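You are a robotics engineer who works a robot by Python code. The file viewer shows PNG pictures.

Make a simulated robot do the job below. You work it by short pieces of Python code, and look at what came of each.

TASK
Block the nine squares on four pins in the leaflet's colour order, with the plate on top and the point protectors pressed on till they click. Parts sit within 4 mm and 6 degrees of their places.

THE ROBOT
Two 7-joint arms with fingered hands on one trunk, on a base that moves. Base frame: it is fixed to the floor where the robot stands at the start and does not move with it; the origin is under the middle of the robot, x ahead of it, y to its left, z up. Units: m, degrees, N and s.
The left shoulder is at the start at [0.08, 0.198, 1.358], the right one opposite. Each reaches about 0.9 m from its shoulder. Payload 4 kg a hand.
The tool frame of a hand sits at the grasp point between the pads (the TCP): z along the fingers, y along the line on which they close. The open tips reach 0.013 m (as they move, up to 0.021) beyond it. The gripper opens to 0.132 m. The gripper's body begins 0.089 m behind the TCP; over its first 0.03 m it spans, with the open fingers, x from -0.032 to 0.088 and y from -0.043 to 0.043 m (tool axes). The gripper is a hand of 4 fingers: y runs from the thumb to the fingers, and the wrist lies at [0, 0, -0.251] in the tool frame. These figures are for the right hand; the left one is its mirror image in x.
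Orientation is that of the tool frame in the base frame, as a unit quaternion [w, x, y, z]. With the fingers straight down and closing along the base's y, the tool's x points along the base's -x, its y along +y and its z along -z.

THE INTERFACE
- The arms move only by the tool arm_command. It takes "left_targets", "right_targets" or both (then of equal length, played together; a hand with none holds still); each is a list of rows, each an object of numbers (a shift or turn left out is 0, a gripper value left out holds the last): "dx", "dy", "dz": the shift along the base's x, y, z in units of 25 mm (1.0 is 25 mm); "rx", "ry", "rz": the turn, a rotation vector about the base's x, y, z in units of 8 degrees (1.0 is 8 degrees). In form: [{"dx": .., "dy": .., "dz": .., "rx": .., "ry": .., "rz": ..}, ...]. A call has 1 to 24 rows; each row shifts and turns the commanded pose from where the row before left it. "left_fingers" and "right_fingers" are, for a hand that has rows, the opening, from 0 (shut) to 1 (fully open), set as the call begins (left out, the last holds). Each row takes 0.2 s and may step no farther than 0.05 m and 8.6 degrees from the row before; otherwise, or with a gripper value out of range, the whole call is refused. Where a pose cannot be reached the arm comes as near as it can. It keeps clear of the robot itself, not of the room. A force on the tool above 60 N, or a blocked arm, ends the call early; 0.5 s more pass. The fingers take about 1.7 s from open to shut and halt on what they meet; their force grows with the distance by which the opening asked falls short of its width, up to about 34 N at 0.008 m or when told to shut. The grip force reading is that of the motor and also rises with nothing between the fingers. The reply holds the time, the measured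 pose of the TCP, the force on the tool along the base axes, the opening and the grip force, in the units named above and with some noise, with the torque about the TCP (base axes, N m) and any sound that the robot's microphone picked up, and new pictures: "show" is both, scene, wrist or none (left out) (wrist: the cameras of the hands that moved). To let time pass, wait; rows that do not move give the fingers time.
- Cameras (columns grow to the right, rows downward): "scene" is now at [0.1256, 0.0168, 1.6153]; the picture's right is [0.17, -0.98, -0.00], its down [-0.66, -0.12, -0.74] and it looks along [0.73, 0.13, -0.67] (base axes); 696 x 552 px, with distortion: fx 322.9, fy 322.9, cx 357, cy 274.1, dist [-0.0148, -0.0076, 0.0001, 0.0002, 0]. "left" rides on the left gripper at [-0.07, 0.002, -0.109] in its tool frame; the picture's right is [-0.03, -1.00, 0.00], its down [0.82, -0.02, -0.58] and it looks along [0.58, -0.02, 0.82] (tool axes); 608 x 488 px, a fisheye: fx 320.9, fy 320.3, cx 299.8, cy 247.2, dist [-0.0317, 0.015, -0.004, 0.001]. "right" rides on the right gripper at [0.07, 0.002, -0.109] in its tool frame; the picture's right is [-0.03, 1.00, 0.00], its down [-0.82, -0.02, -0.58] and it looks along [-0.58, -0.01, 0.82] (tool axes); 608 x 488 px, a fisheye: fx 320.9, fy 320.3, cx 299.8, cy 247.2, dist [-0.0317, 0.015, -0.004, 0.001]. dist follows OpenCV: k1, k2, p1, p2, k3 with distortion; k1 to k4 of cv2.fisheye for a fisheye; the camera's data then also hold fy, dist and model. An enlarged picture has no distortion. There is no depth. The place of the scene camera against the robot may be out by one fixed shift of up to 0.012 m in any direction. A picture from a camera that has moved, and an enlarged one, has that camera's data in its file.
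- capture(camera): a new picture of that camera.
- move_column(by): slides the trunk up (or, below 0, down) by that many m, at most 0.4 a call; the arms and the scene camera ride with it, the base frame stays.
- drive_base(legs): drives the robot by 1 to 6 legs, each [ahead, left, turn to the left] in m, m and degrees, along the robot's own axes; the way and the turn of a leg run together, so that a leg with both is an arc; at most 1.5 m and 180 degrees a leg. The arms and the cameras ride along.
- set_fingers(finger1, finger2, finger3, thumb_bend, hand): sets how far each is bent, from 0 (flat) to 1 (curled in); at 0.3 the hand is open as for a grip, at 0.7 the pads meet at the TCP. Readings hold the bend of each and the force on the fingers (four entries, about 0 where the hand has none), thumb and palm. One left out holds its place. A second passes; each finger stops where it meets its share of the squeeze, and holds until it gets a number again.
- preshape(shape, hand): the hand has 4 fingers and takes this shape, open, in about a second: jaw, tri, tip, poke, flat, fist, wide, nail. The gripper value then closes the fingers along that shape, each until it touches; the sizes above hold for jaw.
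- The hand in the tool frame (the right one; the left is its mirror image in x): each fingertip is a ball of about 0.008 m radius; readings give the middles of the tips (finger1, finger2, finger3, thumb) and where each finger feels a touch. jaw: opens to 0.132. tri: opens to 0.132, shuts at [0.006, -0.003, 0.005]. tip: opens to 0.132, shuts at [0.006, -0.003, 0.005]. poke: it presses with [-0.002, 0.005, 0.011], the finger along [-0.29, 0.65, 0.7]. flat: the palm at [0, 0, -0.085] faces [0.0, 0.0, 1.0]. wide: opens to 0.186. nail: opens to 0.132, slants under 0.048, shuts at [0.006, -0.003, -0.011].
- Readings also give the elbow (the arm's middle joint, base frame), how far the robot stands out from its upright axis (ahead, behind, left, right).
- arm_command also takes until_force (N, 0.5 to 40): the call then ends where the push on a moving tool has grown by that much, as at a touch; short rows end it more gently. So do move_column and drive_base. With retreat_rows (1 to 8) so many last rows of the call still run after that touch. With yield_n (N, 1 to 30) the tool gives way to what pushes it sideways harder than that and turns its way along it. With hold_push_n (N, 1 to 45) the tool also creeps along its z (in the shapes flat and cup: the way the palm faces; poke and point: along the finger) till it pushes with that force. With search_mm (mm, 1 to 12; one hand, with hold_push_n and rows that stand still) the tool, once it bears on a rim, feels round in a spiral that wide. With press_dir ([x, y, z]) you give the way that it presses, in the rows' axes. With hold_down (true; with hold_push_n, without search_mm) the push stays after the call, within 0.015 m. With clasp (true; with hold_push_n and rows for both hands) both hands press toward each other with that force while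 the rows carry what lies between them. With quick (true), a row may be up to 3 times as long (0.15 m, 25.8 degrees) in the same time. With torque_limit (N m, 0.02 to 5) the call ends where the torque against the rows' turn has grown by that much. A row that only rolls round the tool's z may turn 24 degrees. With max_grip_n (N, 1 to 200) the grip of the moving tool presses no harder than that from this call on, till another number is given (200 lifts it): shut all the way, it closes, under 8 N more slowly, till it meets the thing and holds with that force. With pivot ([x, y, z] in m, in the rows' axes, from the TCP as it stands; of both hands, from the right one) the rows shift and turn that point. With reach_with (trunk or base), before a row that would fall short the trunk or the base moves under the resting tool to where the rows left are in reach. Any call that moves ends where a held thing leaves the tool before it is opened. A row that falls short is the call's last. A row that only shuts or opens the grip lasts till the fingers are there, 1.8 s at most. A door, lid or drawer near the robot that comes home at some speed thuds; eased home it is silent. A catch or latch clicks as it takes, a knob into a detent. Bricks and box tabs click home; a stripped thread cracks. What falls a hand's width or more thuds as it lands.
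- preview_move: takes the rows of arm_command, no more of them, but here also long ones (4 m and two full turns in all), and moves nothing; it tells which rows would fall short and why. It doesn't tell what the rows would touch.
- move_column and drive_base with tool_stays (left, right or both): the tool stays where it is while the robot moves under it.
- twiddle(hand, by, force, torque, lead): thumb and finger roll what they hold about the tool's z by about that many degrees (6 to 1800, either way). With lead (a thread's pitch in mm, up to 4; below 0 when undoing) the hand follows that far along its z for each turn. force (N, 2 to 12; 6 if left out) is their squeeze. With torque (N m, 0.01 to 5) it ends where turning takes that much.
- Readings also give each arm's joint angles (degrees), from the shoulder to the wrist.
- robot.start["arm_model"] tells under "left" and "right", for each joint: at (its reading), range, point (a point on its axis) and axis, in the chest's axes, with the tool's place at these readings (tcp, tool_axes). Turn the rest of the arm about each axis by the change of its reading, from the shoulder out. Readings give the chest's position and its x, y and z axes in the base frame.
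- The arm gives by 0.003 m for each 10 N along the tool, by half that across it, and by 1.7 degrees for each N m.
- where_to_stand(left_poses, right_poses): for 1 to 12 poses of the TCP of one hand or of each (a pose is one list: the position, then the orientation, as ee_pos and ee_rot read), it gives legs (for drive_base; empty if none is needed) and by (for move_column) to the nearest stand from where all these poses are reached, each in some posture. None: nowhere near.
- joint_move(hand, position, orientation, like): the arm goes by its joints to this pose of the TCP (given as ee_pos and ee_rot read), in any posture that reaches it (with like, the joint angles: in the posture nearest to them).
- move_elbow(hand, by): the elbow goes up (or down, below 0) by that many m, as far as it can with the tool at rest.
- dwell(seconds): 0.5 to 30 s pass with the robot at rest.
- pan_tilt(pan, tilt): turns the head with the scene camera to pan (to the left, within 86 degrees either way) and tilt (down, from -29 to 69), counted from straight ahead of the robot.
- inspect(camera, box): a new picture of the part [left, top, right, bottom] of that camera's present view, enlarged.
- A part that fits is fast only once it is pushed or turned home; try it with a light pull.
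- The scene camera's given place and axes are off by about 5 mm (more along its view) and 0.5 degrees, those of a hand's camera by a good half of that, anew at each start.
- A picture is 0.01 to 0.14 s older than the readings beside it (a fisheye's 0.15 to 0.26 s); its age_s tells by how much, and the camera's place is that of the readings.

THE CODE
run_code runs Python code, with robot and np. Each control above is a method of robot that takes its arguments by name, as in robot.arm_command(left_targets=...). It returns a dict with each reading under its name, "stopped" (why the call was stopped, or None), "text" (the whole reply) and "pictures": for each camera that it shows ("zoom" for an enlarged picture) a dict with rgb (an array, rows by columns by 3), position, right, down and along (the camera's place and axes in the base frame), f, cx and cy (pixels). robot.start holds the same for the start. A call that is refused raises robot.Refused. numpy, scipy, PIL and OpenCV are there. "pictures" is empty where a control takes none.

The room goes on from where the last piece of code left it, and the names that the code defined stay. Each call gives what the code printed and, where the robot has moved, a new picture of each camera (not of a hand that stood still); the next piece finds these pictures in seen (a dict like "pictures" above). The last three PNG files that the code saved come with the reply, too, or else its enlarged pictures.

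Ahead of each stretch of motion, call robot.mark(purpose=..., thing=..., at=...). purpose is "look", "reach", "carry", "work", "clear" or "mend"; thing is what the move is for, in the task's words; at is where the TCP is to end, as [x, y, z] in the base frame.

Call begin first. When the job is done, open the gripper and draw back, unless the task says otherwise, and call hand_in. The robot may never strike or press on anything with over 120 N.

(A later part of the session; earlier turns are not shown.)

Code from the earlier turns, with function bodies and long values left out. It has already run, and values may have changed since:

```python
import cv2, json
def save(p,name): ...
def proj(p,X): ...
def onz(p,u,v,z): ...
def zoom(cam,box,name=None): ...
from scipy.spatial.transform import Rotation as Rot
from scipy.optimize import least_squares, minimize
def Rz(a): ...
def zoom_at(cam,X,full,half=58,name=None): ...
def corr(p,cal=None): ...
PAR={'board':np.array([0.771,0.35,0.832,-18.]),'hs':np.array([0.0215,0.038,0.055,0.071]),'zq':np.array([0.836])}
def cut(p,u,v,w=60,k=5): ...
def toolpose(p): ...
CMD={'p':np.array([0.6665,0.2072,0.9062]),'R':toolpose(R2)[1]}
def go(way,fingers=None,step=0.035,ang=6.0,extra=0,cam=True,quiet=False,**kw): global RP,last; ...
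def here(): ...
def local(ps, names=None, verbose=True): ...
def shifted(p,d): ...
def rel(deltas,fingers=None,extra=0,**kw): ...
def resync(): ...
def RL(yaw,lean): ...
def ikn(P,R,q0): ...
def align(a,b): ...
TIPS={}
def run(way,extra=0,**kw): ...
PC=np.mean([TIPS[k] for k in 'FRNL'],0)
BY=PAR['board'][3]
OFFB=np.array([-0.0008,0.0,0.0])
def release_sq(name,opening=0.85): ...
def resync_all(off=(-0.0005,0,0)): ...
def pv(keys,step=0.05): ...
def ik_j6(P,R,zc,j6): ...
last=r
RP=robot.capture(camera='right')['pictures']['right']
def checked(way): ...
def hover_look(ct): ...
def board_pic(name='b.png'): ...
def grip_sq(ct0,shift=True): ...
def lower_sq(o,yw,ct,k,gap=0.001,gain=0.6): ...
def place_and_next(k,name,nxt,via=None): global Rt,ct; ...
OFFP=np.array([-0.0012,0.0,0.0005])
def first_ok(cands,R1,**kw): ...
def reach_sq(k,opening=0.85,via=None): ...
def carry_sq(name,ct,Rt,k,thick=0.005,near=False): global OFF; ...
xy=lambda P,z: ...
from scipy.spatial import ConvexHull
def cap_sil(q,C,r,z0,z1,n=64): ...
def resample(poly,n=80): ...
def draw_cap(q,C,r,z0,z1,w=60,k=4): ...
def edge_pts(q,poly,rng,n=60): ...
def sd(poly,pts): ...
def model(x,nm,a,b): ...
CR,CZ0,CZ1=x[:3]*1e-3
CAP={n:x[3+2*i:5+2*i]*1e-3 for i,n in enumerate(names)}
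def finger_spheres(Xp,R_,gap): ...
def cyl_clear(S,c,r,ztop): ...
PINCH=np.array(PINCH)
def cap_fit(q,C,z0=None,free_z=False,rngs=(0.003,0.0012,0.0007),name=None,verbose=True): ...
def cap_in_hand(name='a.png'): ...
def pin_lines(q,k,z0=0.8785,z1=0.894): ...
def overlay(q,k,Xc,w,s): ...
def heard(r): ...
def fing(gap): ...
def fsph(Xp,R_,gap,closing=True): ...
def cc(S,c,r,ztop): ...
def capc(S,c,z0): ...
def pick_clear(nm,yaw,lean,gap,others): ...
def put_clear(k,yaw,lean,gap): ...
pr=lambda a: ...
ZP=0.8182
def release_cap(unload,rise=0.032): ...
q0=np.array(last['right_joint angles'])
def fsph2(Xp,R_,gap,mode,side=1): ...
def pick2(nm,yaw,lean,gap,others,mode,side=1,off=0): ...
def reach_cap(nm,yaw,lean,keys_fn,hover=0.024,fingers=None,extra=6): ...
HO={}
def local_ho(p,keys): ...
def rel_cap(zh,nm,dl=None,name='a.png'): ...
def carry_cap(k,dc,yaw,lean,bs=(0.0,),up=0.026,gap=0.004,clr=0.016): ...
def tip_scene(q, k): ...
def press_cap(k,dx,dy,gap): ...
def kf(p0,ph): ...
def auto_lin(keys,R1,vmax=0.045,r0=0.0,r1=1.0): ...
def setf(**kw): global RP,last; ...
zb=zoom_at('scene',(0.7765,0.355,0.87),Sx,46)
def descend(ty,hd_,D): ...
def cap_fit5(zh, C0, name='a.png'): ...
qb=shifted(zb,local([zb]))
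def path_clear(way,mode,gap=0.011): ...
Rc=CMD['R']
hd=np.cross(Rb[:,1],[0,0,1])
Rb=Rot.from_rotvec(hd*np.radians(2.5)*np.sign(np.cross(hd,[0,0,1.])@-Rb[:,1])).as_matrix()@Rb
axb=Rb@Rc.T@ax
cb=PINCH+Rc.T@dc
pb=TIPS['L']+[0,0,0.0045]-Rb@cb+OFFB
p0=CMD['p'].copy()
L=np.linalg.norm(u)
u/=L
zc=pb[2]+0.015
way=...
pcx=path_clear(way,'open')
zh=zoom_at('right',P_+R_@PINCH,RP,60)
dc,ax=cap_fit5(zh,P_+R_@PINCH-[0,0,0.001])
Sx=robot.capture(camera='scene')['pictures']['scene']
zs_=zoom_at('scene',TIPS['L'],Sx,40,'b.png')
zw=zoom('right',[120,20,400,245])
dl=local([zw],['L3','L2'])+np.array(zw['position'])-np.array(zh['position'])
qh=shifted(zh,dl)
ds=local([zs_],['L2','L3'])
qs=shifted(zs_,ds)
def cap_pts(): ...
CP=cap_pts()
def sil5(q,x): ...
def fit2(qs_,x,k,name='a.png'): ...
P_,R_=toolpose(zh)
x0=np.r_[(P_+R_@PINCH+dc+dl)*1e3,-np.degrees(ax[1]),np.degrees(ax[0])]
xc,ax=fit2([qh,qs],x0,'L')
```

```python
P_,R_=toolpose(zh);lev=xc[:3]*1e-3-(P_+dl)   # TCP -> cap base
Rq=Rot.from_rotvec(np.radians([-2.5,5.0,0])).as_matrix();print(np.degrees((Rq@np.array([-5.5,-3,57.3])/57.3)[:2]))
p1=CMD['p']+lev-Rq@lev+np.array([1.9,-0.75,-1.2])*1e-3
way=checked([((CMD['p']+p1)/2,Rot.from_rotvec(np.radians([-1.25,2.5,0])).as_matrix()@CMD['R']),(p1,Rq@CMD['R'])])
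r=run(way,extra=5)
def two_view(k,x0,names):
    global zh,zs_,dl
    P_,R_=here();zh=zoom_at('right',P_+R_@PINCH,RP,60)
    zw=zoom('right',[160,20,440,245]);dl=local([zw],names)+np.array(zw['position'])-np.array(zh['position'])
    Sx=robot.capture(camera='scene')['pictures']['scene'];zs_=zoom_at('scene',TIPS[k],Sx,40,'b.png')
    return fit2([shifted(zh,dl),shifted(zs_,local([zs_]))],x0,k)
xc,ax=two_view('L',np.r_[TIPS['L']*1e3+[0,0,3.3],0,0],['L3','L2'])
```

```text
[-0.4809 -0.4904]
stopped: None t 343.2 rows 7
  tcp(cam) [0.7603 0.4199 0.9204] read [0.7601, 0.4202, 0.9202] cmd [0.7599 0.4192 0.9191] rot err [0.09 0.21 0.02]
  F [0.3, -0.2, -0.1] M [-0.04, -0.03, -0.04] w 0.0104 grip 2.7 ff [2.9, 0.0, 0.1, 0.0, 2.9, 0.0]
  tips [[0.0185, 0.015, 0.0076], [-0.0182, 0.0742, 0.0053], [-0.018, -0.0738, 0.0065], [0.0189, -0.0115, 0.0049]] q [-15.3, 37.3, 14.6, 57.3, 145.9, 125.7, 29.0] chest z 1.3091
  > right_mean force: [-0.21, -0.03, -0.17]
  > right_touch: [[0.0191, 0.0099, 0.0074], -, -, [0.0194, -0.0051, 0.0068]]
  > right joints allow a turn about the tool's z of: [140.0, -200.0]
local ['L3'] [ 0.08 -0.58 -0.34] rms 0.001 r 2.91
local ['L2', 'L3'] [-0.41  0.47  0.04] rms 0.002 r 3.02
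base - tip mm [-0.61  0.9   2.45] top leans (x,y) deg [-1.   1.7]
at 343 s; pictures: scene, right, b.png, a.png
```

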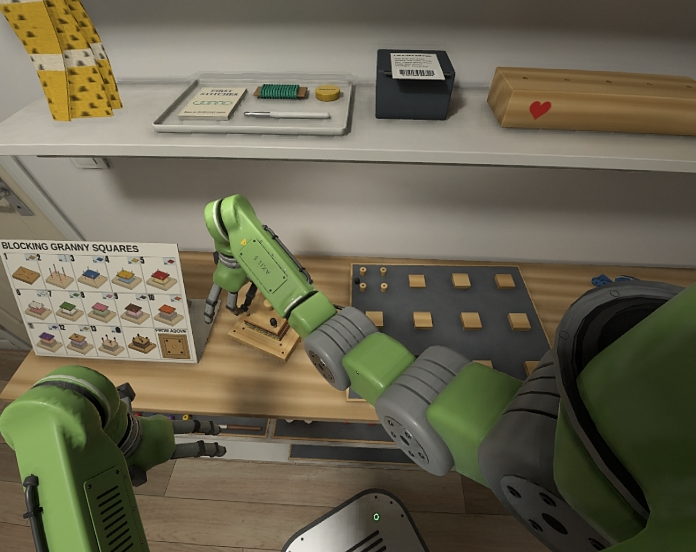

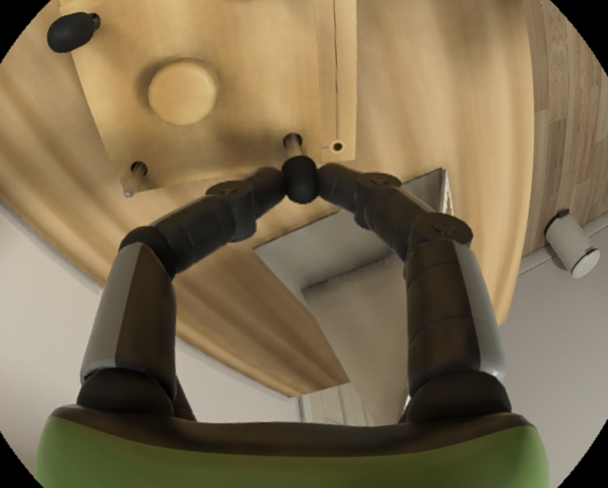

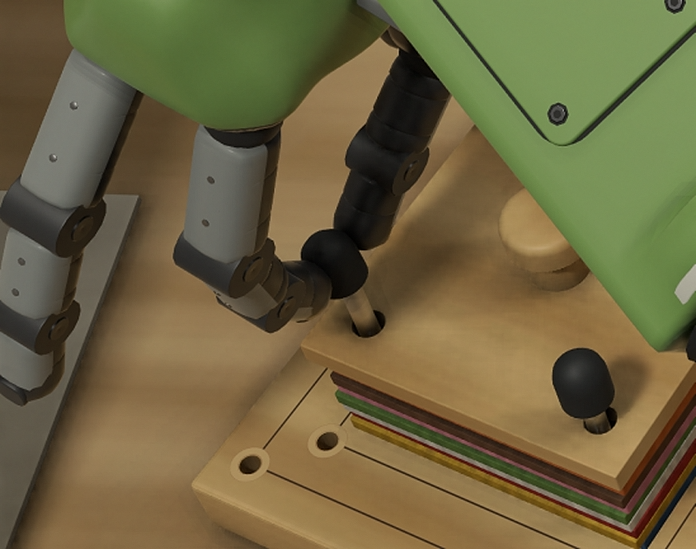

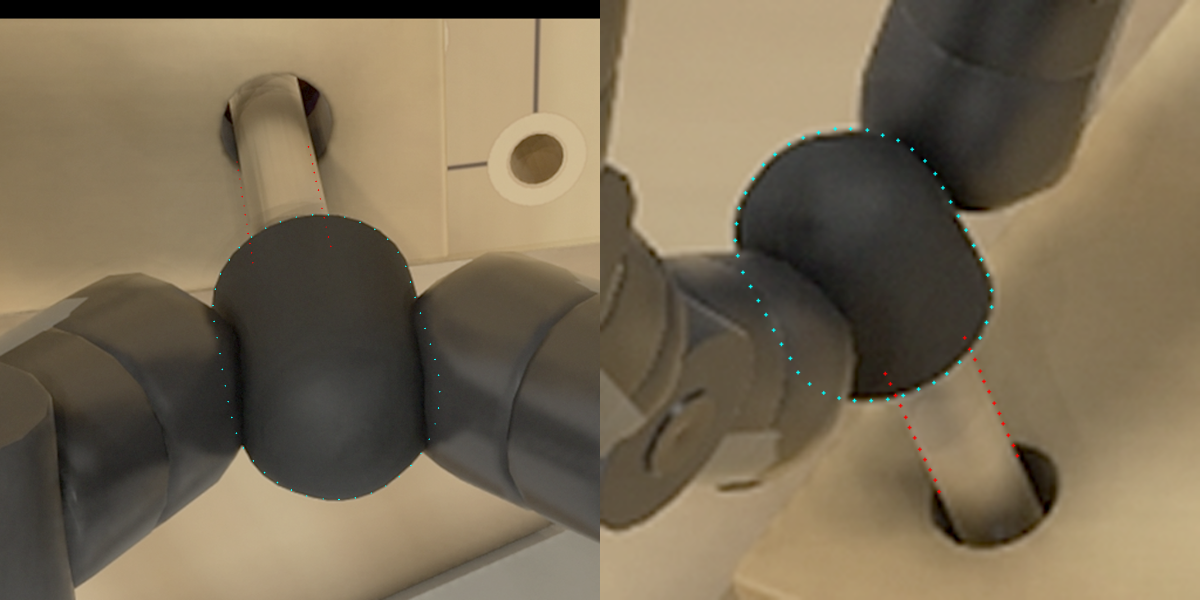

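```python
robot.mark(purpose='work',thing='point protector',at=[float(CMD['p'][0]),float(CMD['p'][1]),float(CMD['p'][2]-0.0125)])
r=rel([(0.4,-0.8,-0.8)]+[(0,0,-2.65)]*6,until_force=5)
if r['stopped']: resync()
xc,ax=two_view('L',np.r_[TIPS['L']*1e3+[0,0,-9.5],0,0],['L3','L2'])
```

```text
stopped: stopped in row 7 (right hand): the force on the tool changed by as much as was asked; the commanded pose now lies on the row's line, as far along as the tool got t 345.4 rows 7
  tcp(cam) [0.7608 0.4185 0.9062] read [0.7594, 0.4193, 0.9069] cmd [0.7603 0.4184 0.9024] rot err [-0.01  0.37  0.02]
  F [-0.2, -0.7, 3.3] M [-0.06, 0.04, -0.01] w 0.01 grip 3.8 ff [3.6, 0.0, 0.1, 0.1, 3.6, 0.0]
  tips [[0.0185, 0.015, 0.0076], [-0.0182, 0.0742, 0.0053], [-0.018, -0.0738, 0.0065], [0.0179, -0.0104, 0.005]] q [-15.1, 37.2, 13.3, 56.9, 147.4, 123.1, 30.0] chest z 1.3091
  > right_touch: [[0.0176, 0.0107, 0.0076], -, -, [0.019, -0.0044, 0.0053]]
  > right joints allow a turn about the tool's z of: [140.0, -200.0]
  > heard: snap
  > stopped in row 7 (right hand): the force on the tool changed by as much as was asked; the commanded pose now lies on the row's line, as far along as the tool got
  moved mm (cam) [  0.5  -1.4 -14.2] (read) [ -0.7  -0.9 -13.3]
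resync: measured-cmd [-0.2  0.5  4.1]
local ['L3'] [ 0.73 -0.2  -0.16] rms 0.001 r 2.88
local ['L2', 'L3'] [-0.34  0.5  -0.01] rms 0.01 r 3.02
base - tip mm [ 0.07  0.2  -8.49] top leans (x,y) deg [-0.2 -2.4]
at 345 s; pictures: scene, right, b.png, a.png
```

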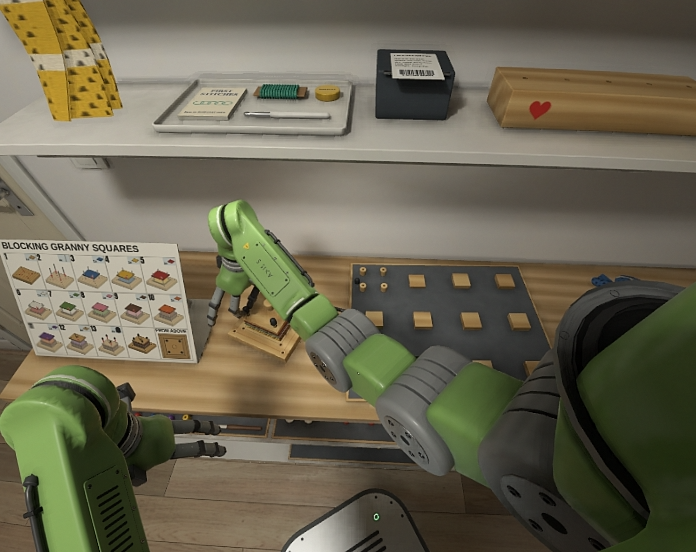

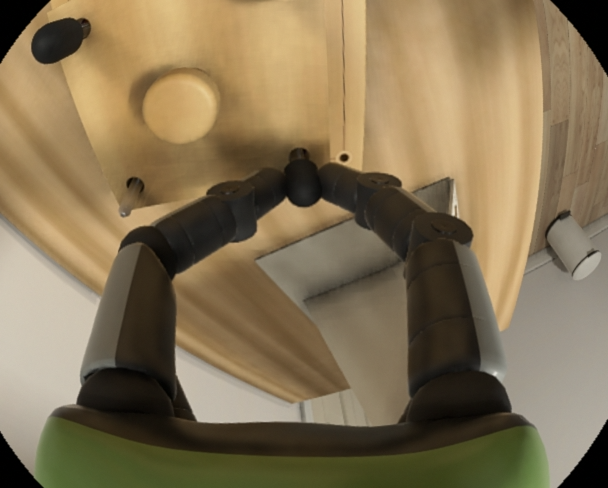

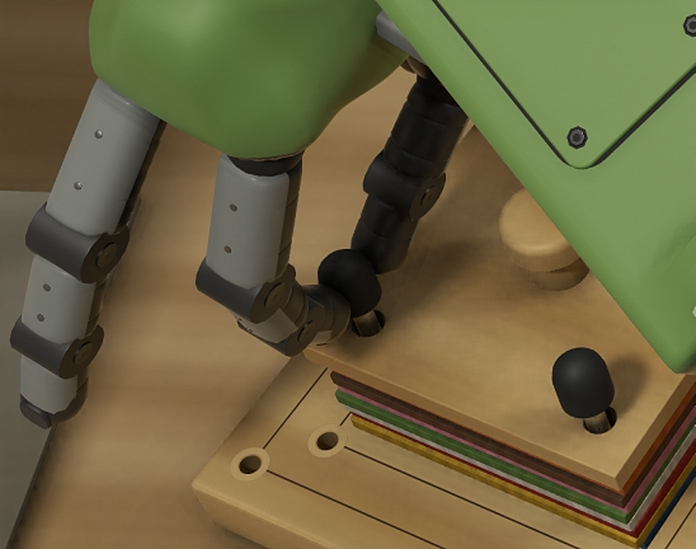

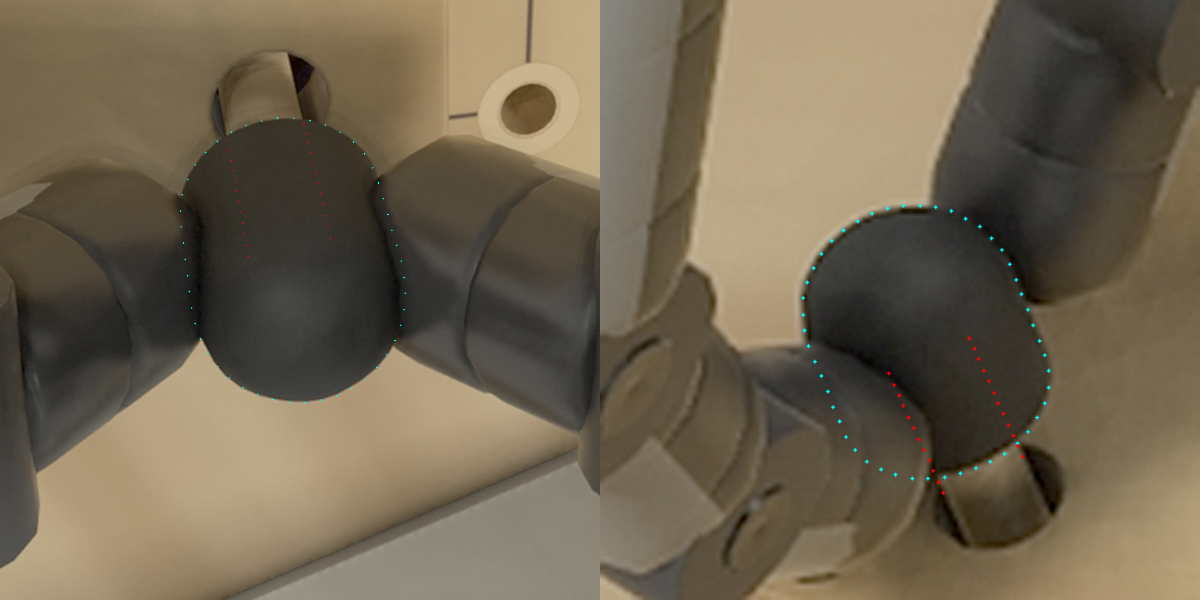

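```python
qs=shifted(zs_,local([zs_]))
for k in 'NL':
    Xc,im=cap_fit(qs,TIPS[k],z0=0.8880,rngs=(0.002,0.001,0.0007));print(k,'at z 888.0: xy - tip',((Xc-TIPS[k])*1e3).round(2))
    v_=TIPS[k]-qs['position'];hdir=v_[:2]/np.linalg.norm(v_[:2]);dz=((Xc-TIPS[k])[:2]@hdir)*(-v_[2]/np.linalg.norm(v_[:2]));print('   implied base z if on the axis',round(888.0+dz*1e3,2))
qb=shifted(zb,local([zb]))
for k in 'NR':
    Xc,im=cap_fit(qb,TIPS[k],z0=0.8880,rngs=(0.002,0.001,0.0007));v_=TIPS[k]-qb['position'];hdir=v_[:2]/np.linalg.norm(v_[:2]);dz=((Xc-TIPS[k])[:2]@hdir)*(-v_[2]/np.linalg.norm(v_[:2]));print(k,((Xc-TIPS[k])*1e3).round(2),'implied base z',round(888.0+dz*1e3,2))
save(im,'a.png')
```

```text
local ['L2', 'L3'] [-0.34  0.5  -0.01] rms 0.01 r 3.02
cap [727.98 330.48 888.  ] n 87 inl 83
N at z 888.0: xy - tip [ 0.7   0.44 -9.49]
   implied base z if on the axis 889.2
cap [752.36 404.61 888.  ] n 58 inl 46
L at z 888.0: xy - tip [ 0.67  0.39 -9.5 ]
   implied base z if on the axis 888.97
local ['R2', 'R3', 'L2', 'L3'] [-0.28  0.52 -0.05] rms 0.009 r 3.01
cap [727.97 330.38 888.  ] n 87 inl 82
N [ 0.69  0.34 -9.49] implied base z 889.11
cap [802.24 306.42 888.  ] n 88 inl 76
R [ 1.09  0.77 -9.49] implied base z 889.71
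at 345 s; pictures: a.png
```

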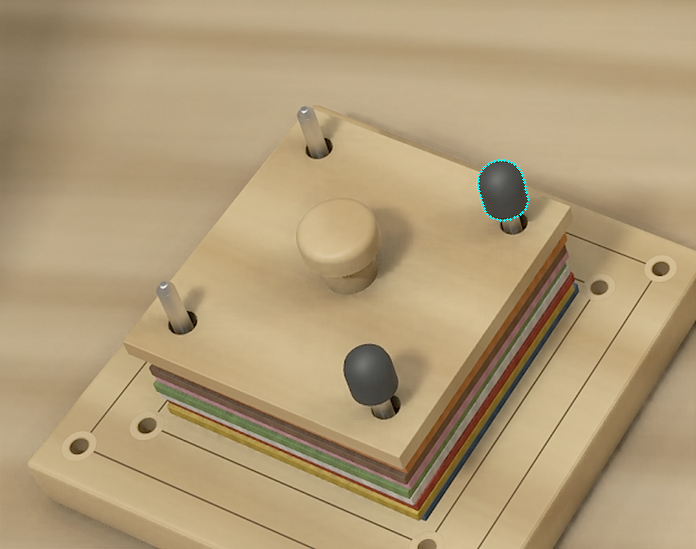

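```python
CMD['p'][2]-=0.002
robot.mark(purpose='clear',thing='point protector',at=list(map(float,CMD['p']+[0,0,0.034])))
r=go([],fingers=0.165,extra=2)
```

```text
stopped: None t 346.3 rows 2
  tcp(cam) [0.7606 0.4184 0.9058] read [0.7592, 0.4192, 0.9066] cmd [0.7603 0.4184 0.9046] rot err [-0.    0.34  0.  ]
  F [-0.5, 0.5, 1.0] M [0.01, 0.01, 0.01] w 0.0339 grip 0.0 ff [2.1, 0.1, 0.0, 0.1, 1.8, 0.1]
  tips [[0.018, 0.0135, 0.0073], [-0.018, 0.0511, 0.0058], [-0.0187, -0.0515, 0.0048], [0.0178, -0.0129, 0.0061]] q [-15.1, 37.1, 13.3, 57.0, 147.5, 123.0, 30.1] chest z 1.3091
  > right_mean force: [-0.09, -0.03, 1.55]
  > right_touch: [[0.0177, 0.0076, 0.0056], -, -, [0.0195, -0.0063, 0.0057]]
  > right joints allow a turn about the tool's z of: [140.0, -200.0]
at 346 s; pictures: scene, right
```

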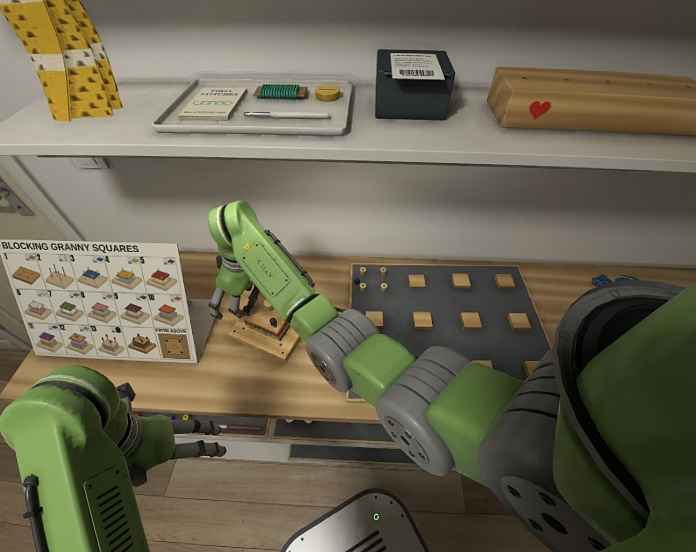

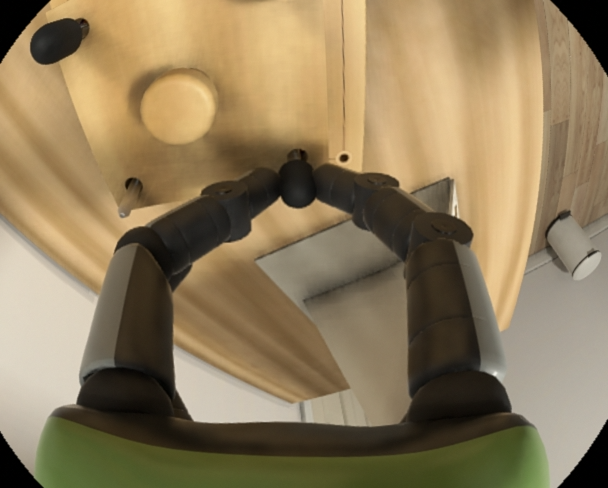

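```python
r=go([],extra=4,quiet=True);print(r['right_width'],r['right_finger forces'],r['right_fingertips'],r['right_shape'])
if max(r['right_finger forces'])>0.5:
    r=go([],fingers=0.2,extra=3,quiet=True);print(r['right_width'],r['right_finger forces'],r['right_fingertips'],r['right_shape'])
```

```text
0.0166 [5.5, 0.0, 0.1, 0.0, 5.2, 0.0] [[0.0177, 0.0124, 0.0056], [-0.0175, 0.0222, 0.0043], [-0.0178, -0.0223, 0.0039], [0.018, -0.0131, 0.0048]] jaw
0.0264 [0.0, 0.0, 0.0, 0.0, 0.0, 0.0] [[0.0183, 0.0207, 0.0061], [-0.0175, 0.022, 0.0052], [-0.018, -0.022, 0.0054], [0.0182, -0.0213, 0.0062]] jaw
at 349 s; pictures: scene, right
```

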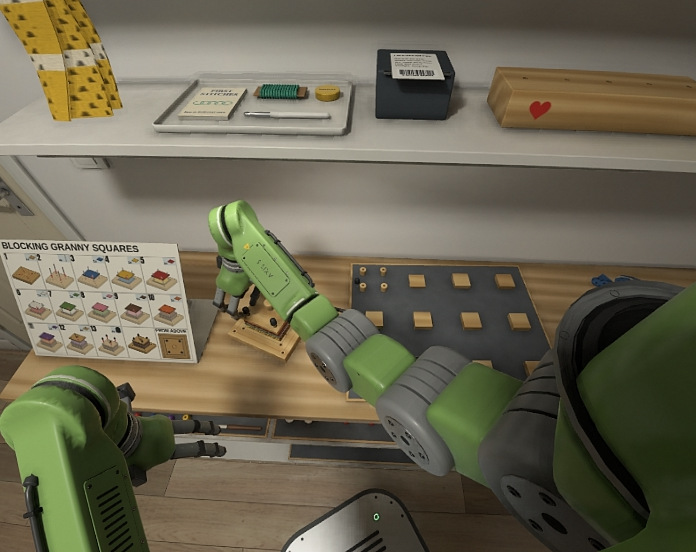

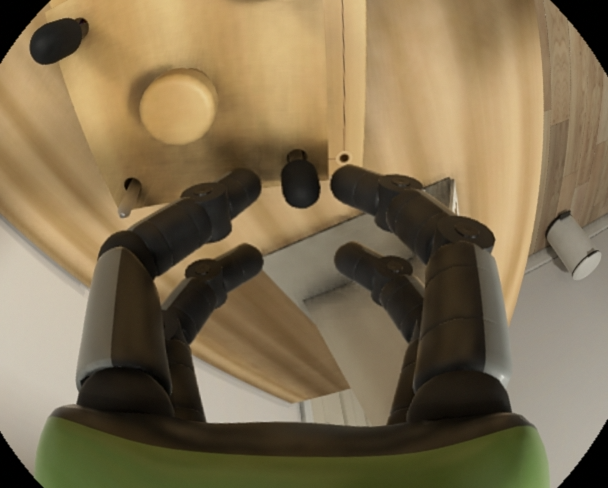

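```python
for k in HO: PAR['ho'+k]=HO[k]
Sx=robot.capture(camera='scene')['pictures']['scene'];zc_=zoom_at('scene',(0.96,0.10,0.815),Sx,36)
dsh=local_ho(zc_,['NL','FL','NR','FR']);Xc,_=cap_fit(shifted(zc_,dsh),CAP['left']);print(CAP['left']);CAP['left']=Xc[:2]
for lean in (20,25,28,32): print(lean,[(y,round(float(pick2('left',y,lean,0.021,[],'both'))*1e3,1),round(float(ikn(np.r_[CAP['left'],ZP]-RL(y,lean)@PINCH,RL(y,lean),q0)[0][4]))) for y in (32,36,39,42,45)])
```

```text
NL [ 0.25 -0.56  0.  ] 3.09 0.66
FL [ 0.32 -0.52  0.  ] 3.12 0.64
NR [ 0.22 -0.51  0.  ] 3.12 0.64
FR [ 0.3  -0.51  0.  ] 3.11 0.65
shift [-0.17  0.52 -0.12] [-0.2  0.1 -0.2 -0.  -0.2 -0.   0.1  0.2  0.1  0.1 -0.1  0.1 -0.1  0.3 -0.1]
cap [936.7  154.75 808.04] n 90 inl 85
[0.9367 0.1547]
20 [(32, -1.3, 154), (36, 0.5, 155), (39, 1.7, 156), (42, 3.1, 157), (45, 2.4, 158)]
25 [(32, -0.0, 157), (36, 1.9, 159), (39, 3.3, 160), (42, 4.3, 161), (45, 3.4, 162)]
28 [(32, 1.0, 159), (36, 2.6, 161), (39, 4.0, 163), (42, 5.2, 164), (45, 3.9, 164)]
32 [(32, 2.6, 162), (36, 3.9, 164), (39, 5.0, 164), (42, 5.7, 164), (45, 4.6, 164)]
at 349 s; pictures: 754_zoom.png
```

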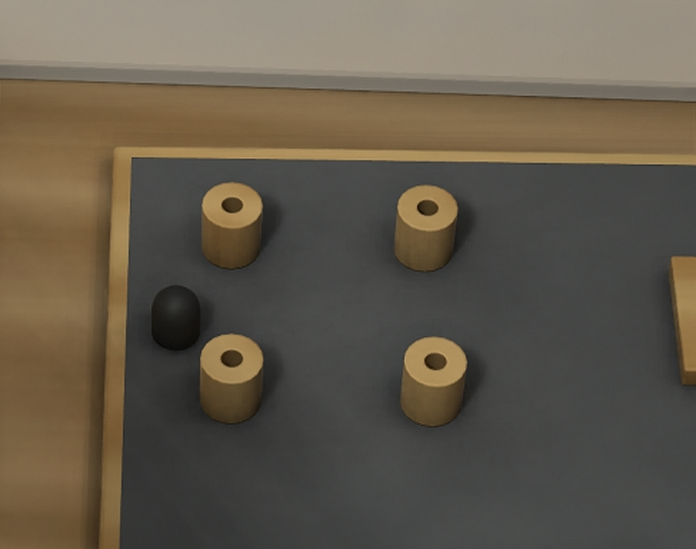

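```python
p0=CMD['p'].copy();Rc=CMD['R'];rise=0.033
r=run([(p0+[0,0,rise*s],Rc) for s in (0.15,0.5,0.85,1)],quiet=True);print(r['stopped'],r['right_ee_pos'],r['right_finger forces'])
Rg=RL(42,25);Pg=np.r_[CAP['left'],ZP]-Rg@PINCH;ph=Pg+OFFP+[0,0,0.025]
robot.mark(purpose='reach',thing='point protector',at=list(map(float,Pg)))
p0=CMD['p'].copy();u=(ph-p0)*[1,1,0];L=np.linalg.norm(u);u/=L
way=checked(auto_lin([xy(p0+u*L*0.5,0.939),xy(p0+u*L*0.75,0.912),xy(ph-u*0.016,ph[2]+0.016),ph],Rg,r0=0.1,r1=0.9))
pcx=path_clear(way,'both',0.024);print(pcx);assert min(pcx)>7
r=run(way,extra=6,fingers=0.16)
zh=zoom_at('right',np.r_[CAP['left'],0.82],RP,60)
rel_cap(zh,'left')
Sx=robot.capture(camera='scene')['pictures']['scene'];zs_=zoom_at('scene',(0.95,0.14,0.83),Sx,40,'b.png');zb=zoom_at('scene',(0.7765,0.355,0.87),Sx,46,'c.png')
```

```text
None [0.7605, 0.4177, 0.9387] [0.0, 0.0, 0.0, 0.0, 0.1, 0.1]
rows 11
[22, 14, 15, 16, 15, 35, 58, 79, 103, 123, 131]
stopped: None t 354.6 rows 17
  tcp(cam) [0.9459 0.1626 0.8559] read [0.9459, 0.1631, 0.8574] cmd [0.9466 0.1641 0.856 ] rot err [0.2  0.2  0.07]
  F [-0.6, -0.6, 0.0] M [-0.02, 0.0, 0.02] w 0.0206 grip 0.1 ff [0.0, 0.0, 0.0, 0.0, 0.1, 0.1]
  tips [[0.0176, 0.0187, 0.0049], [-0.0175, 0.0181, 0.005], [-0.0181, -0.0181, 0.0049], [0.0172, -0.0187, 0.0066]] q [16.1, 20.0, 13.3, 73.9, 158.8, 101.5, 35.8] chest z 1.3094
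  > right_mean force: [0.11, -0.03, 0.01]
  > right joints allow a turn about the tool's z of: [130.0, -210.0]
cap [936.12 156.06 805.67] n 86 inl 67
free z cap base - pinch [  1.31   2.76 -38.02] tool y 0.98 heading 2.83
cap [934.44 154.44 808.04] n 83 inl 50
fixed z cap base - pinch [ -0.36   1.15 -35.65] tool y 0.92 heading 0.5
at 355 s; pictures: scene, right, a.png, b.png, c.png
```

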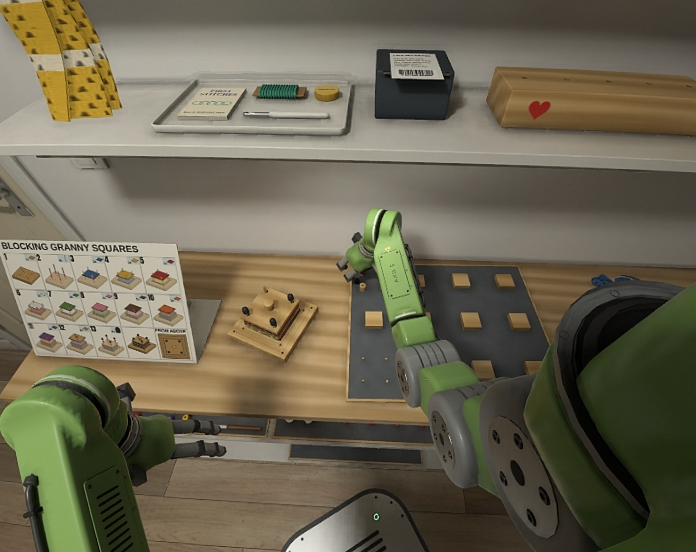

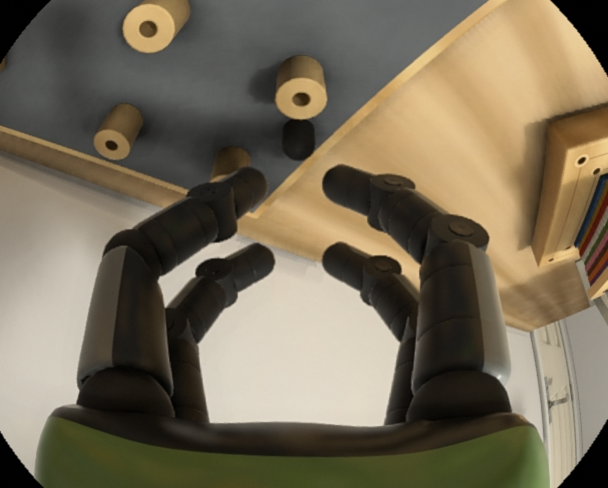

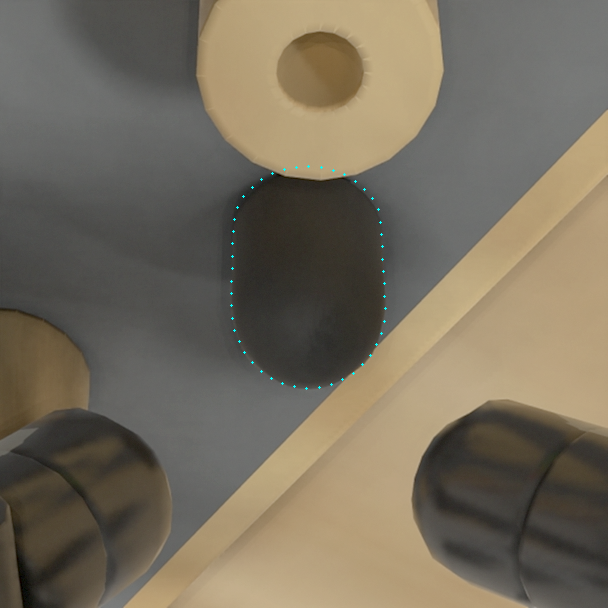

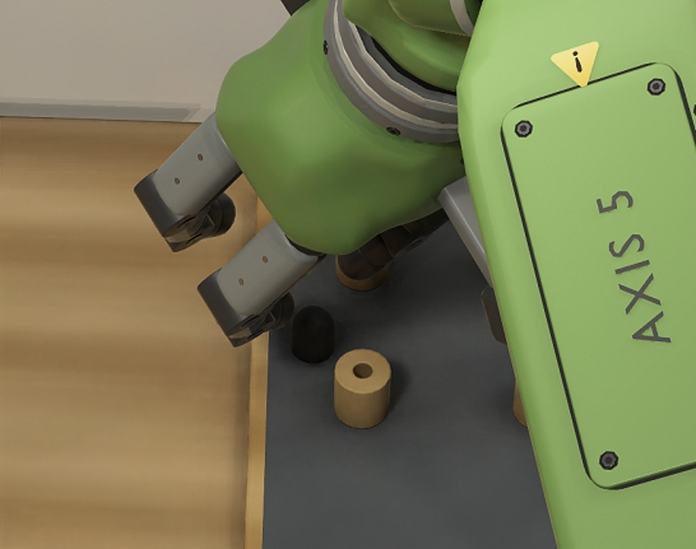

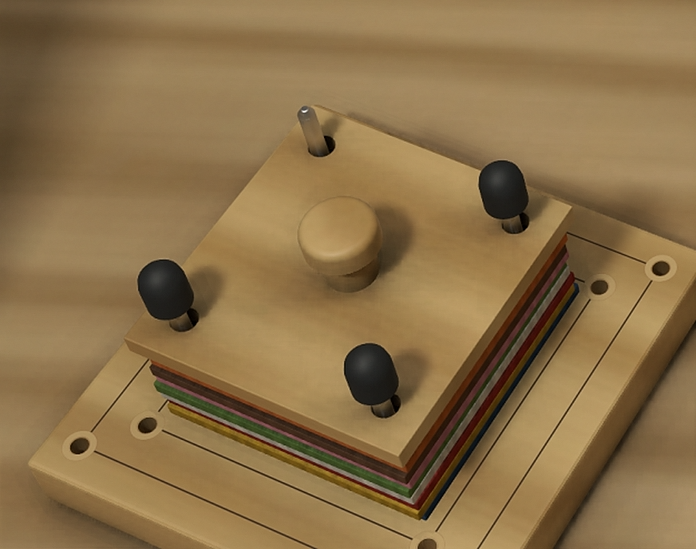

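```python
zw=zoom('right',[80,0,350,217]);dl=local_ho(zw,['NL','NR','FR'])
rel_cap(zh,'left',dl+np.array(zw['position'])-np.array(zh['position']))
```

```text
NL [-2.28  0.09  0.  ] 3.12 0.6
NR [-2.29  0.41  0.  ] 3.14 0.57
FR [-2.28  0.35  0.  ] 3.05 0.68
shift [ 2.06 -0.31  0.31] [-0.5  0.3 -0.1  0.3  0.3  0.1  0.  -0.6  0.1  1.  -0.2  0.2]
cap [936.12 156.06 805.67] n 86 inl 67
free z cap base - pinch [  1.31   2.76 -38.02] tool y 0.98 heading 2.83
cap [936.72 154.34 808.04] n 84 inl 51
fixed z cap base - pinch [ -0.15   1.35 -35.96] tool y 0.92 heading 0.8
by map [ -0.17   1.77 -35.96] tool y 1.25 heading 1.06
at 355 s; pictures: a.png
```

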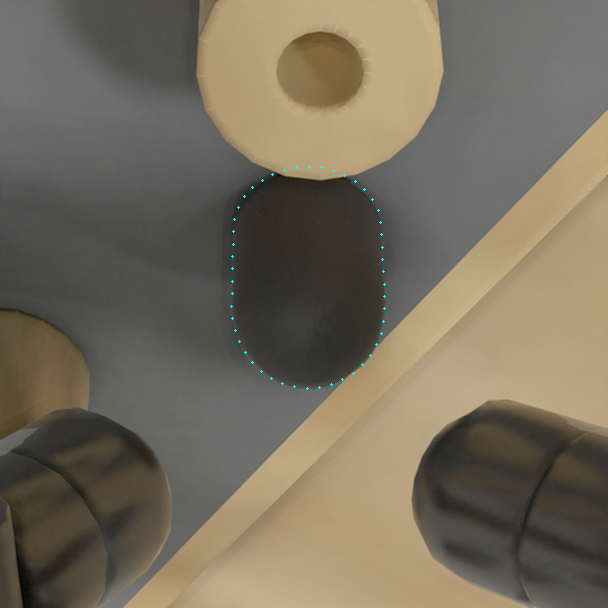

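```python
r=descend(0.3,0.8,25.6)
zh=zoom_at('right',np.r_[CAP['left'],0.82],RP,60)
zw=zoom('right',[40,10,350,259]);dl=local_ho(zw,['NL','NR','FR'])
rel_cap(zh,'left',dl+np.array(zw['position'])-np.array(zh['position']))
Sx=robot.capture(camera='scene')['pictures']['scene'];zs_=zoom_at('scene',(0.95,0.14,0.82),Sx,40,'b.png')
```

```text
stopped: None t 356.7 rows 9
  tcp(cam) [0.9473 0.1643 0.8311] read [0.9466, 0.1638, 0.8303] cmd [0.947  0.1648 0.8304] rot err [0.26 0.27 0.14]
  F [-0.9, -0.5, -0.5] M [-0.01, -0.01, 0.0] w 0.0206 grip 0.1 ff [0.1, 0.0, 0.1, 0.0, 0.0, 0.1]
  tips [[0.0176, 0.0187, 0.0049], [-0.0175, 0.0181, 0.005], [-0.0181, -0.0181, 0.0049], [0.0172, -0.0187, 0.0066]] q [16.1, 20.6, 10.9, 71.4, 161.3, 95.9, 37.5] chest z 1.3094
  > right_mean force: [0.33, 0.01, -0.08]
  > right joints allow a turn about the tool's z of: [130.0, -210.0]
  moved mm (cam) [  1.3   1.8 -24.8] (read) [  0.7   0.7 -27.1]
NL [-0.59  0.09  0.  ] 3.02 0.61
NR [-0.54  0.12  0.  ] 3.15 0.53
FR [-0.26  0.11  0.  ] 2.93 0.64
shift [ 0.58 -0.11 -0.1 ] [-0.4  0.4 -0.1  0.2  0.2  0.1  0.  -0.6  0.2  0.3 -0.1 -0.1]
cap [937.6  155.97 806.56] n 65 inl 58
free z cap base - pinch [  1.47   0.91 -12.31] tool y -0.39 heading 1.7
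cap [936.56 154.46 808.04] n 66 inl 49
fixed z cap base - pinch [ -0.15  -0.49 -10.73] tool y -0.33 heading -0.44
by map [ -0.02  -0.2  -10.73] tool y -0.2 heading -0.15
at 357 s; pictures: scene, right, a.png, b.png
```

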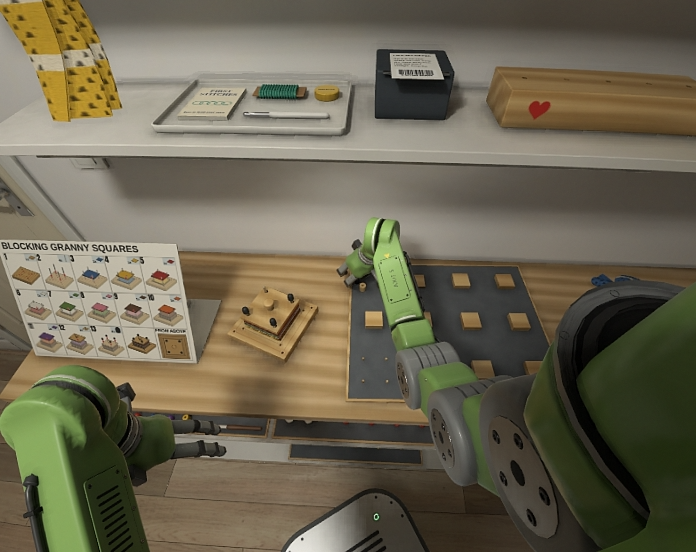

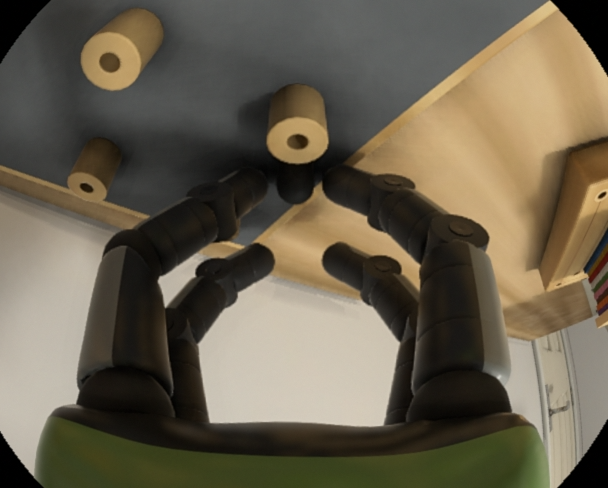

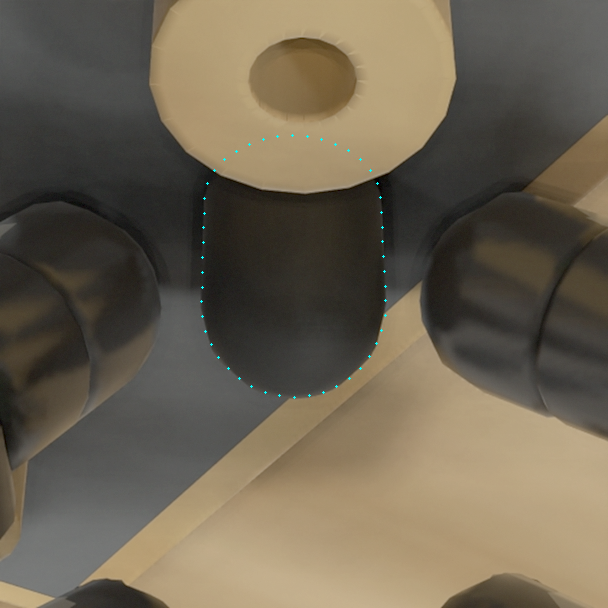

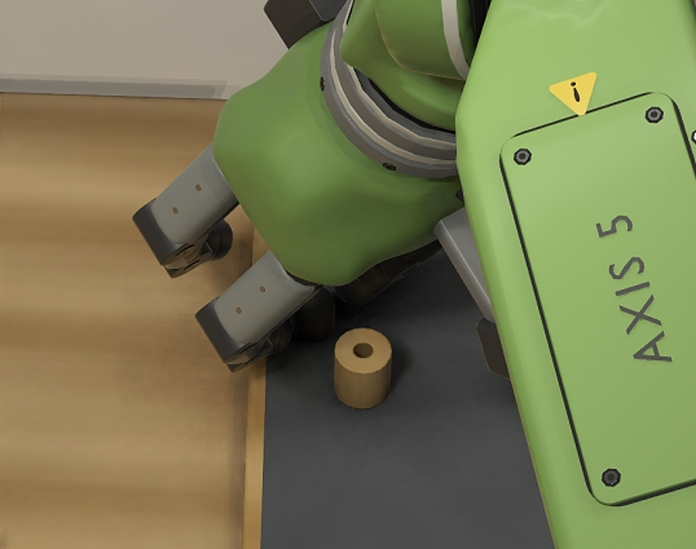

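```python
r=go([],fingers=0.0,extra=4,max_grip_n=14)
dc,zh=cap_in_hand()
```

```text
stopped: None t 358.4 rows 4
  tcp(cam) [0.9473 0.1643 0.8311] read [0.9467, 0.1638, 0.8303] cmd [0.947  0.1648 0.8304] rot err [0.25 0.27 0.14]
  F [0.5, -1.0, -0.2] M [-0.02, 0.01, -0.01] w 0.0073 grip 13.5 ff [12.1, 0.0, 0.0, 0.0, 12.1, 0.0]
  tips [[0.0173, 0.013, 0.0051], [-0.0179, 0.0061, 0.0033], [-0.0181, -0.0047, 0.0046], [0.0186, -0.0122, 0.0042]] q [16.1, 20.6, 10.9, 71.4, 161.3, 95.9, 37.5] chest z 1.3094
  > right_mean force: [0.03, 0.13, 0.13]
  > right_touch: [[0.0177, 0.0078, 0.0049], -, -, [0.018, -0.0073, 0.0051]]
  > right joints allow a turn about the tool's z of: [130.0, -210.0]
cap [937.51 156.32 807.1 ] n 68 inl 51
cap base minus pinch, world mm [  1.38   1.26 -11.76] along tool y -0.07 along heading 1.87
at 358 s; pictures: scene, right, a.png
```

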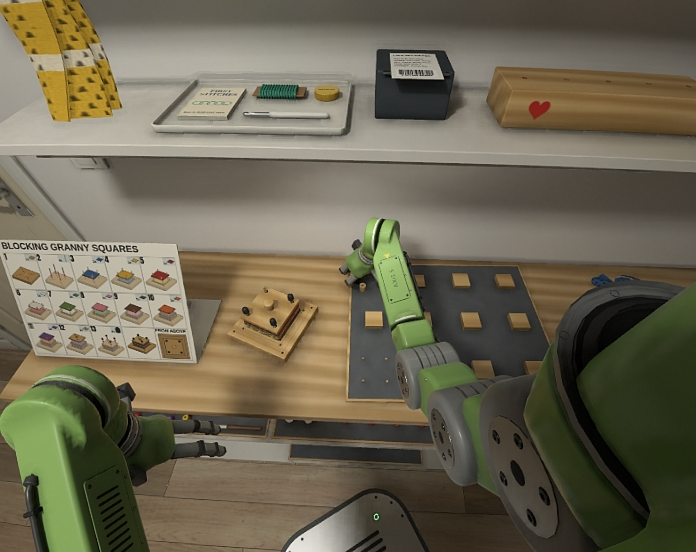

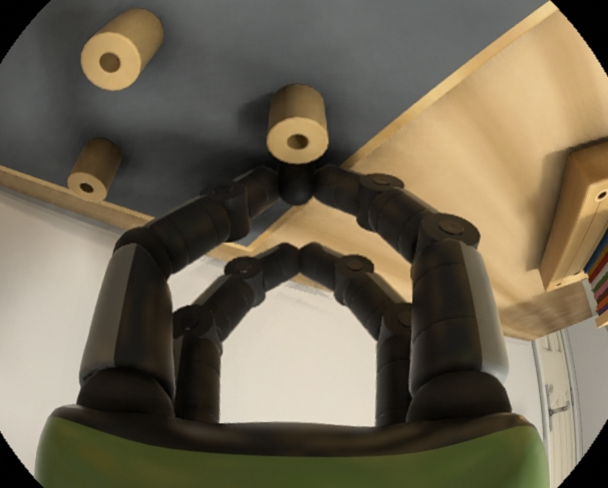

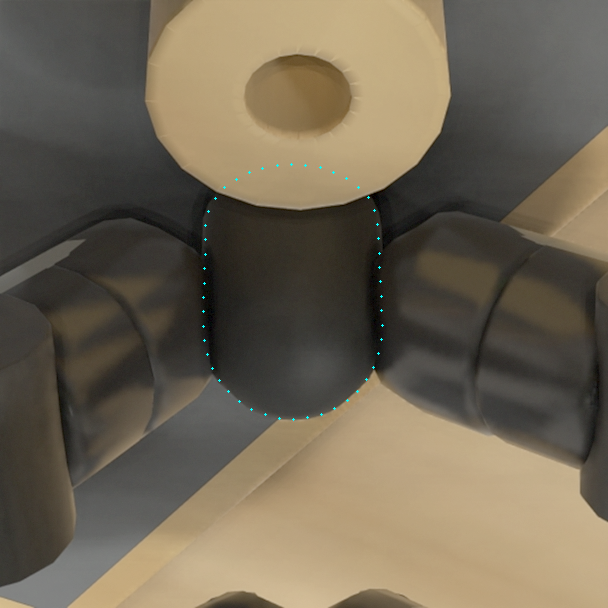

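```python
qb=shifted(zb,local([zb]));u_,v_=tip_scene(qb,'F');Xt=onz(qb,u_-0.1,v_-2.6,0.8977);print('F',((Xt-TIPS['F'])*1e3).round(2));TIPS['F']=np.r_[Xt[:2],0.8975]
dc=np.array([0.0,0.0,-0.0105]);Rc=CMD['R'];cb=PINCH+Rc.T@dc
for yaw in (66,58,50,42):
    Rb=RL(yaw,25);pb=TIPS['F']+[0,0,0.0042]-Rb@cb+OFFB
    q_,e_,_=ikn(pb-[0,0,0.016],Rb,np.array(last['right_joint angles']));print(yaw,q_.round(0),e_)
    if e_<0.1 and q_[4]<162: break
robot.mark(purpose='carry',thing='point protector',at=list(map(float,pb)))
p0=CMD['p'].copy();u=(pb-p0)*[1,1,0];L=np.linalg.norm(u);u/=L;zc=pb[2]+0.014
way=checked(auto_lin([p0+[0,0,0.028],xy(p0+u*0.02,p0[2]+0.056),xy(p0+u*L*0.45,zc-0.005),xy(pb-u*L*0.2,zc),xy(pb-u*0.015,zc-0.003),pb],Rb,vmax=0.036,r0=0.4,r1=0.92))
pcx=path_clear(way,'both');print(pcx);assert min(pcx)>5
r=run(way,extra=6)
P_,R_=here();zh=zoom_at('right',P_+R_@PINCH,RP,60);P_,R_=toolpose(zh)
dc,ax=cap_fit5(zh,P_+R_@PINCH-[0,0,0.0005])
Sx=robot.capture(camera='scene')['pictures']['scene'];zs_=zoom_at('scene',TIPS['F'],Sx,40,'b.png')
```

```text
local ['R2', 'R3', 'L2', 'L3'] [-0.21  0.53 -0.08] rms 0.013 r 3.02
F [ 0.07 -0.04  0.2 ]
66 [ -9.  29.  14.  67. 156. 105.  35.] 2.686237456523719e-05
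rows 13
[140, 140, 127, 104, 83, 66, 48, 36, 34, 23, 14, 10, 8]
stopped: None t 362.4 rows 19
  tcp(cam) [0.8316 0.3944 0.926 ] read [0.8307, 0.3947, 0.9266] cmd [0.8315 0.3936 0.9245] rot err [0.01 0.15 0.29]
  F [-0.2, 1.1, 1.2] M [0.01, -0.03, 0.01] w 0.0073 grip 14.1 ff [12.5, 0.1, 0.1, 0.0, 12.3, 0.1]
  tips [[0.0173, 0.013, 0.0051], [-0.0179, 0.0061, 0.0033], [-0.0193, -0.0043, 0.004], [0.0186, -0.0122, 0.0042]] q [-8.8, 28.5, 16.6, 68.0, 154.6, 109.2, 33.7] chest z 1.3086
  > right_mean force: [-0.11, 0.11, 0.04]
  > right_touch: [[0.0176, 0.008, 0.0052], -, -, [0.0189, -0.0071, 0.0048]]
  > right joints allow a turn about the tool's z of: [140.0, -200.0]
centre-pinch [ 0.66  1.38 -1.25] base-pinch [  0.51   0.98 -11.24] top leans to tool y 0.3 to heading 2.4 inl 64 66
at 362 s; pictures: scene, right, a.png, b.png
```

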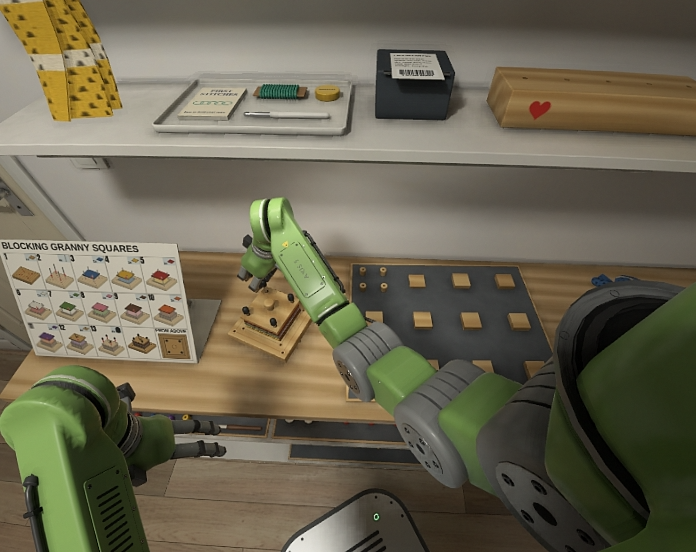

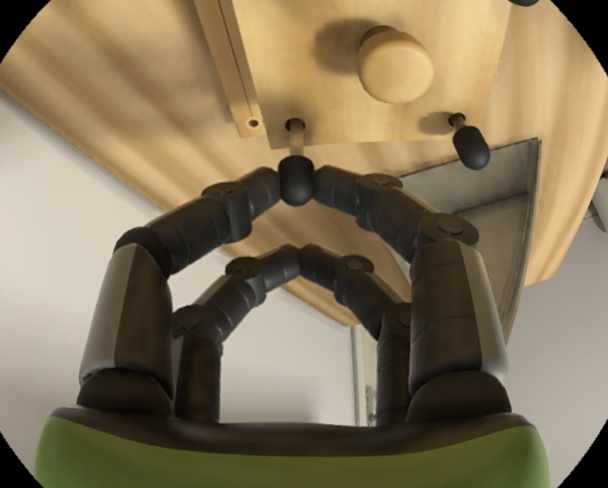

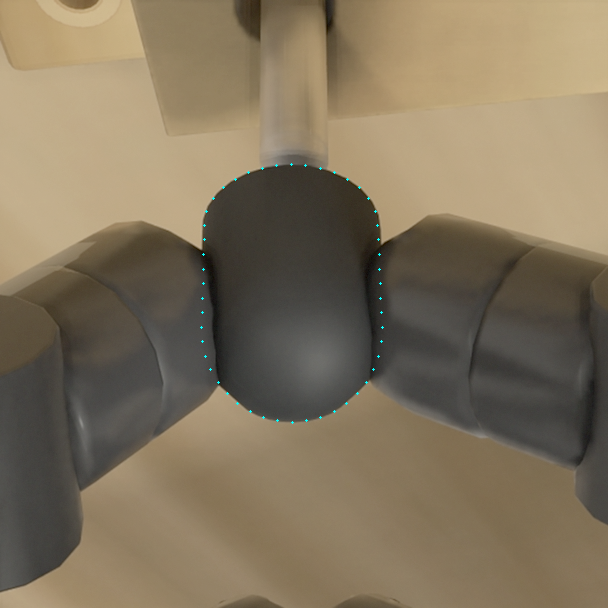

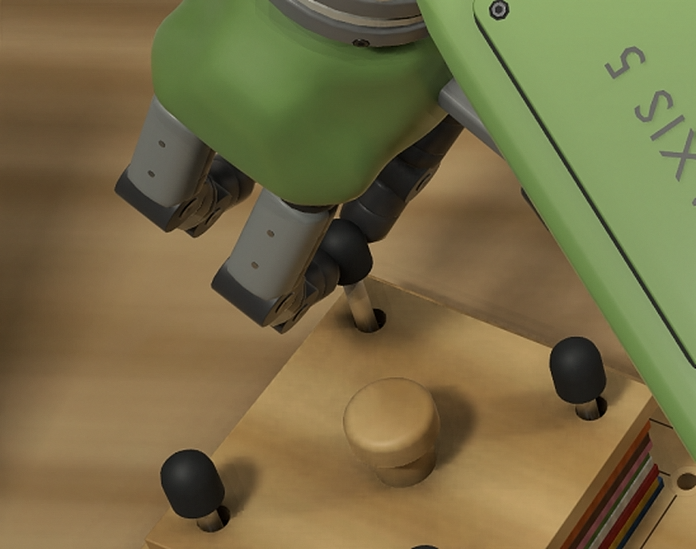

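```python
zw=zoom('right',[180,40,420,233]);dl=local([zw],['F3'])+np.array(zw['position'])-np.array(zh['position'])
zs2=zoom_at('scene',(0.7765,0.355,0.87),Sx,50);ds=local([zs2])+np.array(zs2['position'])-np.array(zs_['position'])
P_,R_=toolpose(zh);x0=np.r_[(P_+R_@PINCH+dc+dl)*1e3,0,0];print((x0[:3]-TIPS['F']*1e3).round(2))
xc,ax=fit2([shifted(zh,dl),shifted(zs_,ds)],x0,'F')
```

```text
local ['F3'] [ 0.5  -1.05 -0.36] rms 0.002 r 3.0
local ['R2', 'N2', 'L2', 'L3'] [-0.54  0.43 -0.08] rms 0.016 r 3.0
[0.3  0.7  4.63]
base - tip mm [-0.03 -0.13  6.16] top leans (x,y) deg [-4.1 -2.2]
at 362 s; pictures: a.png
```

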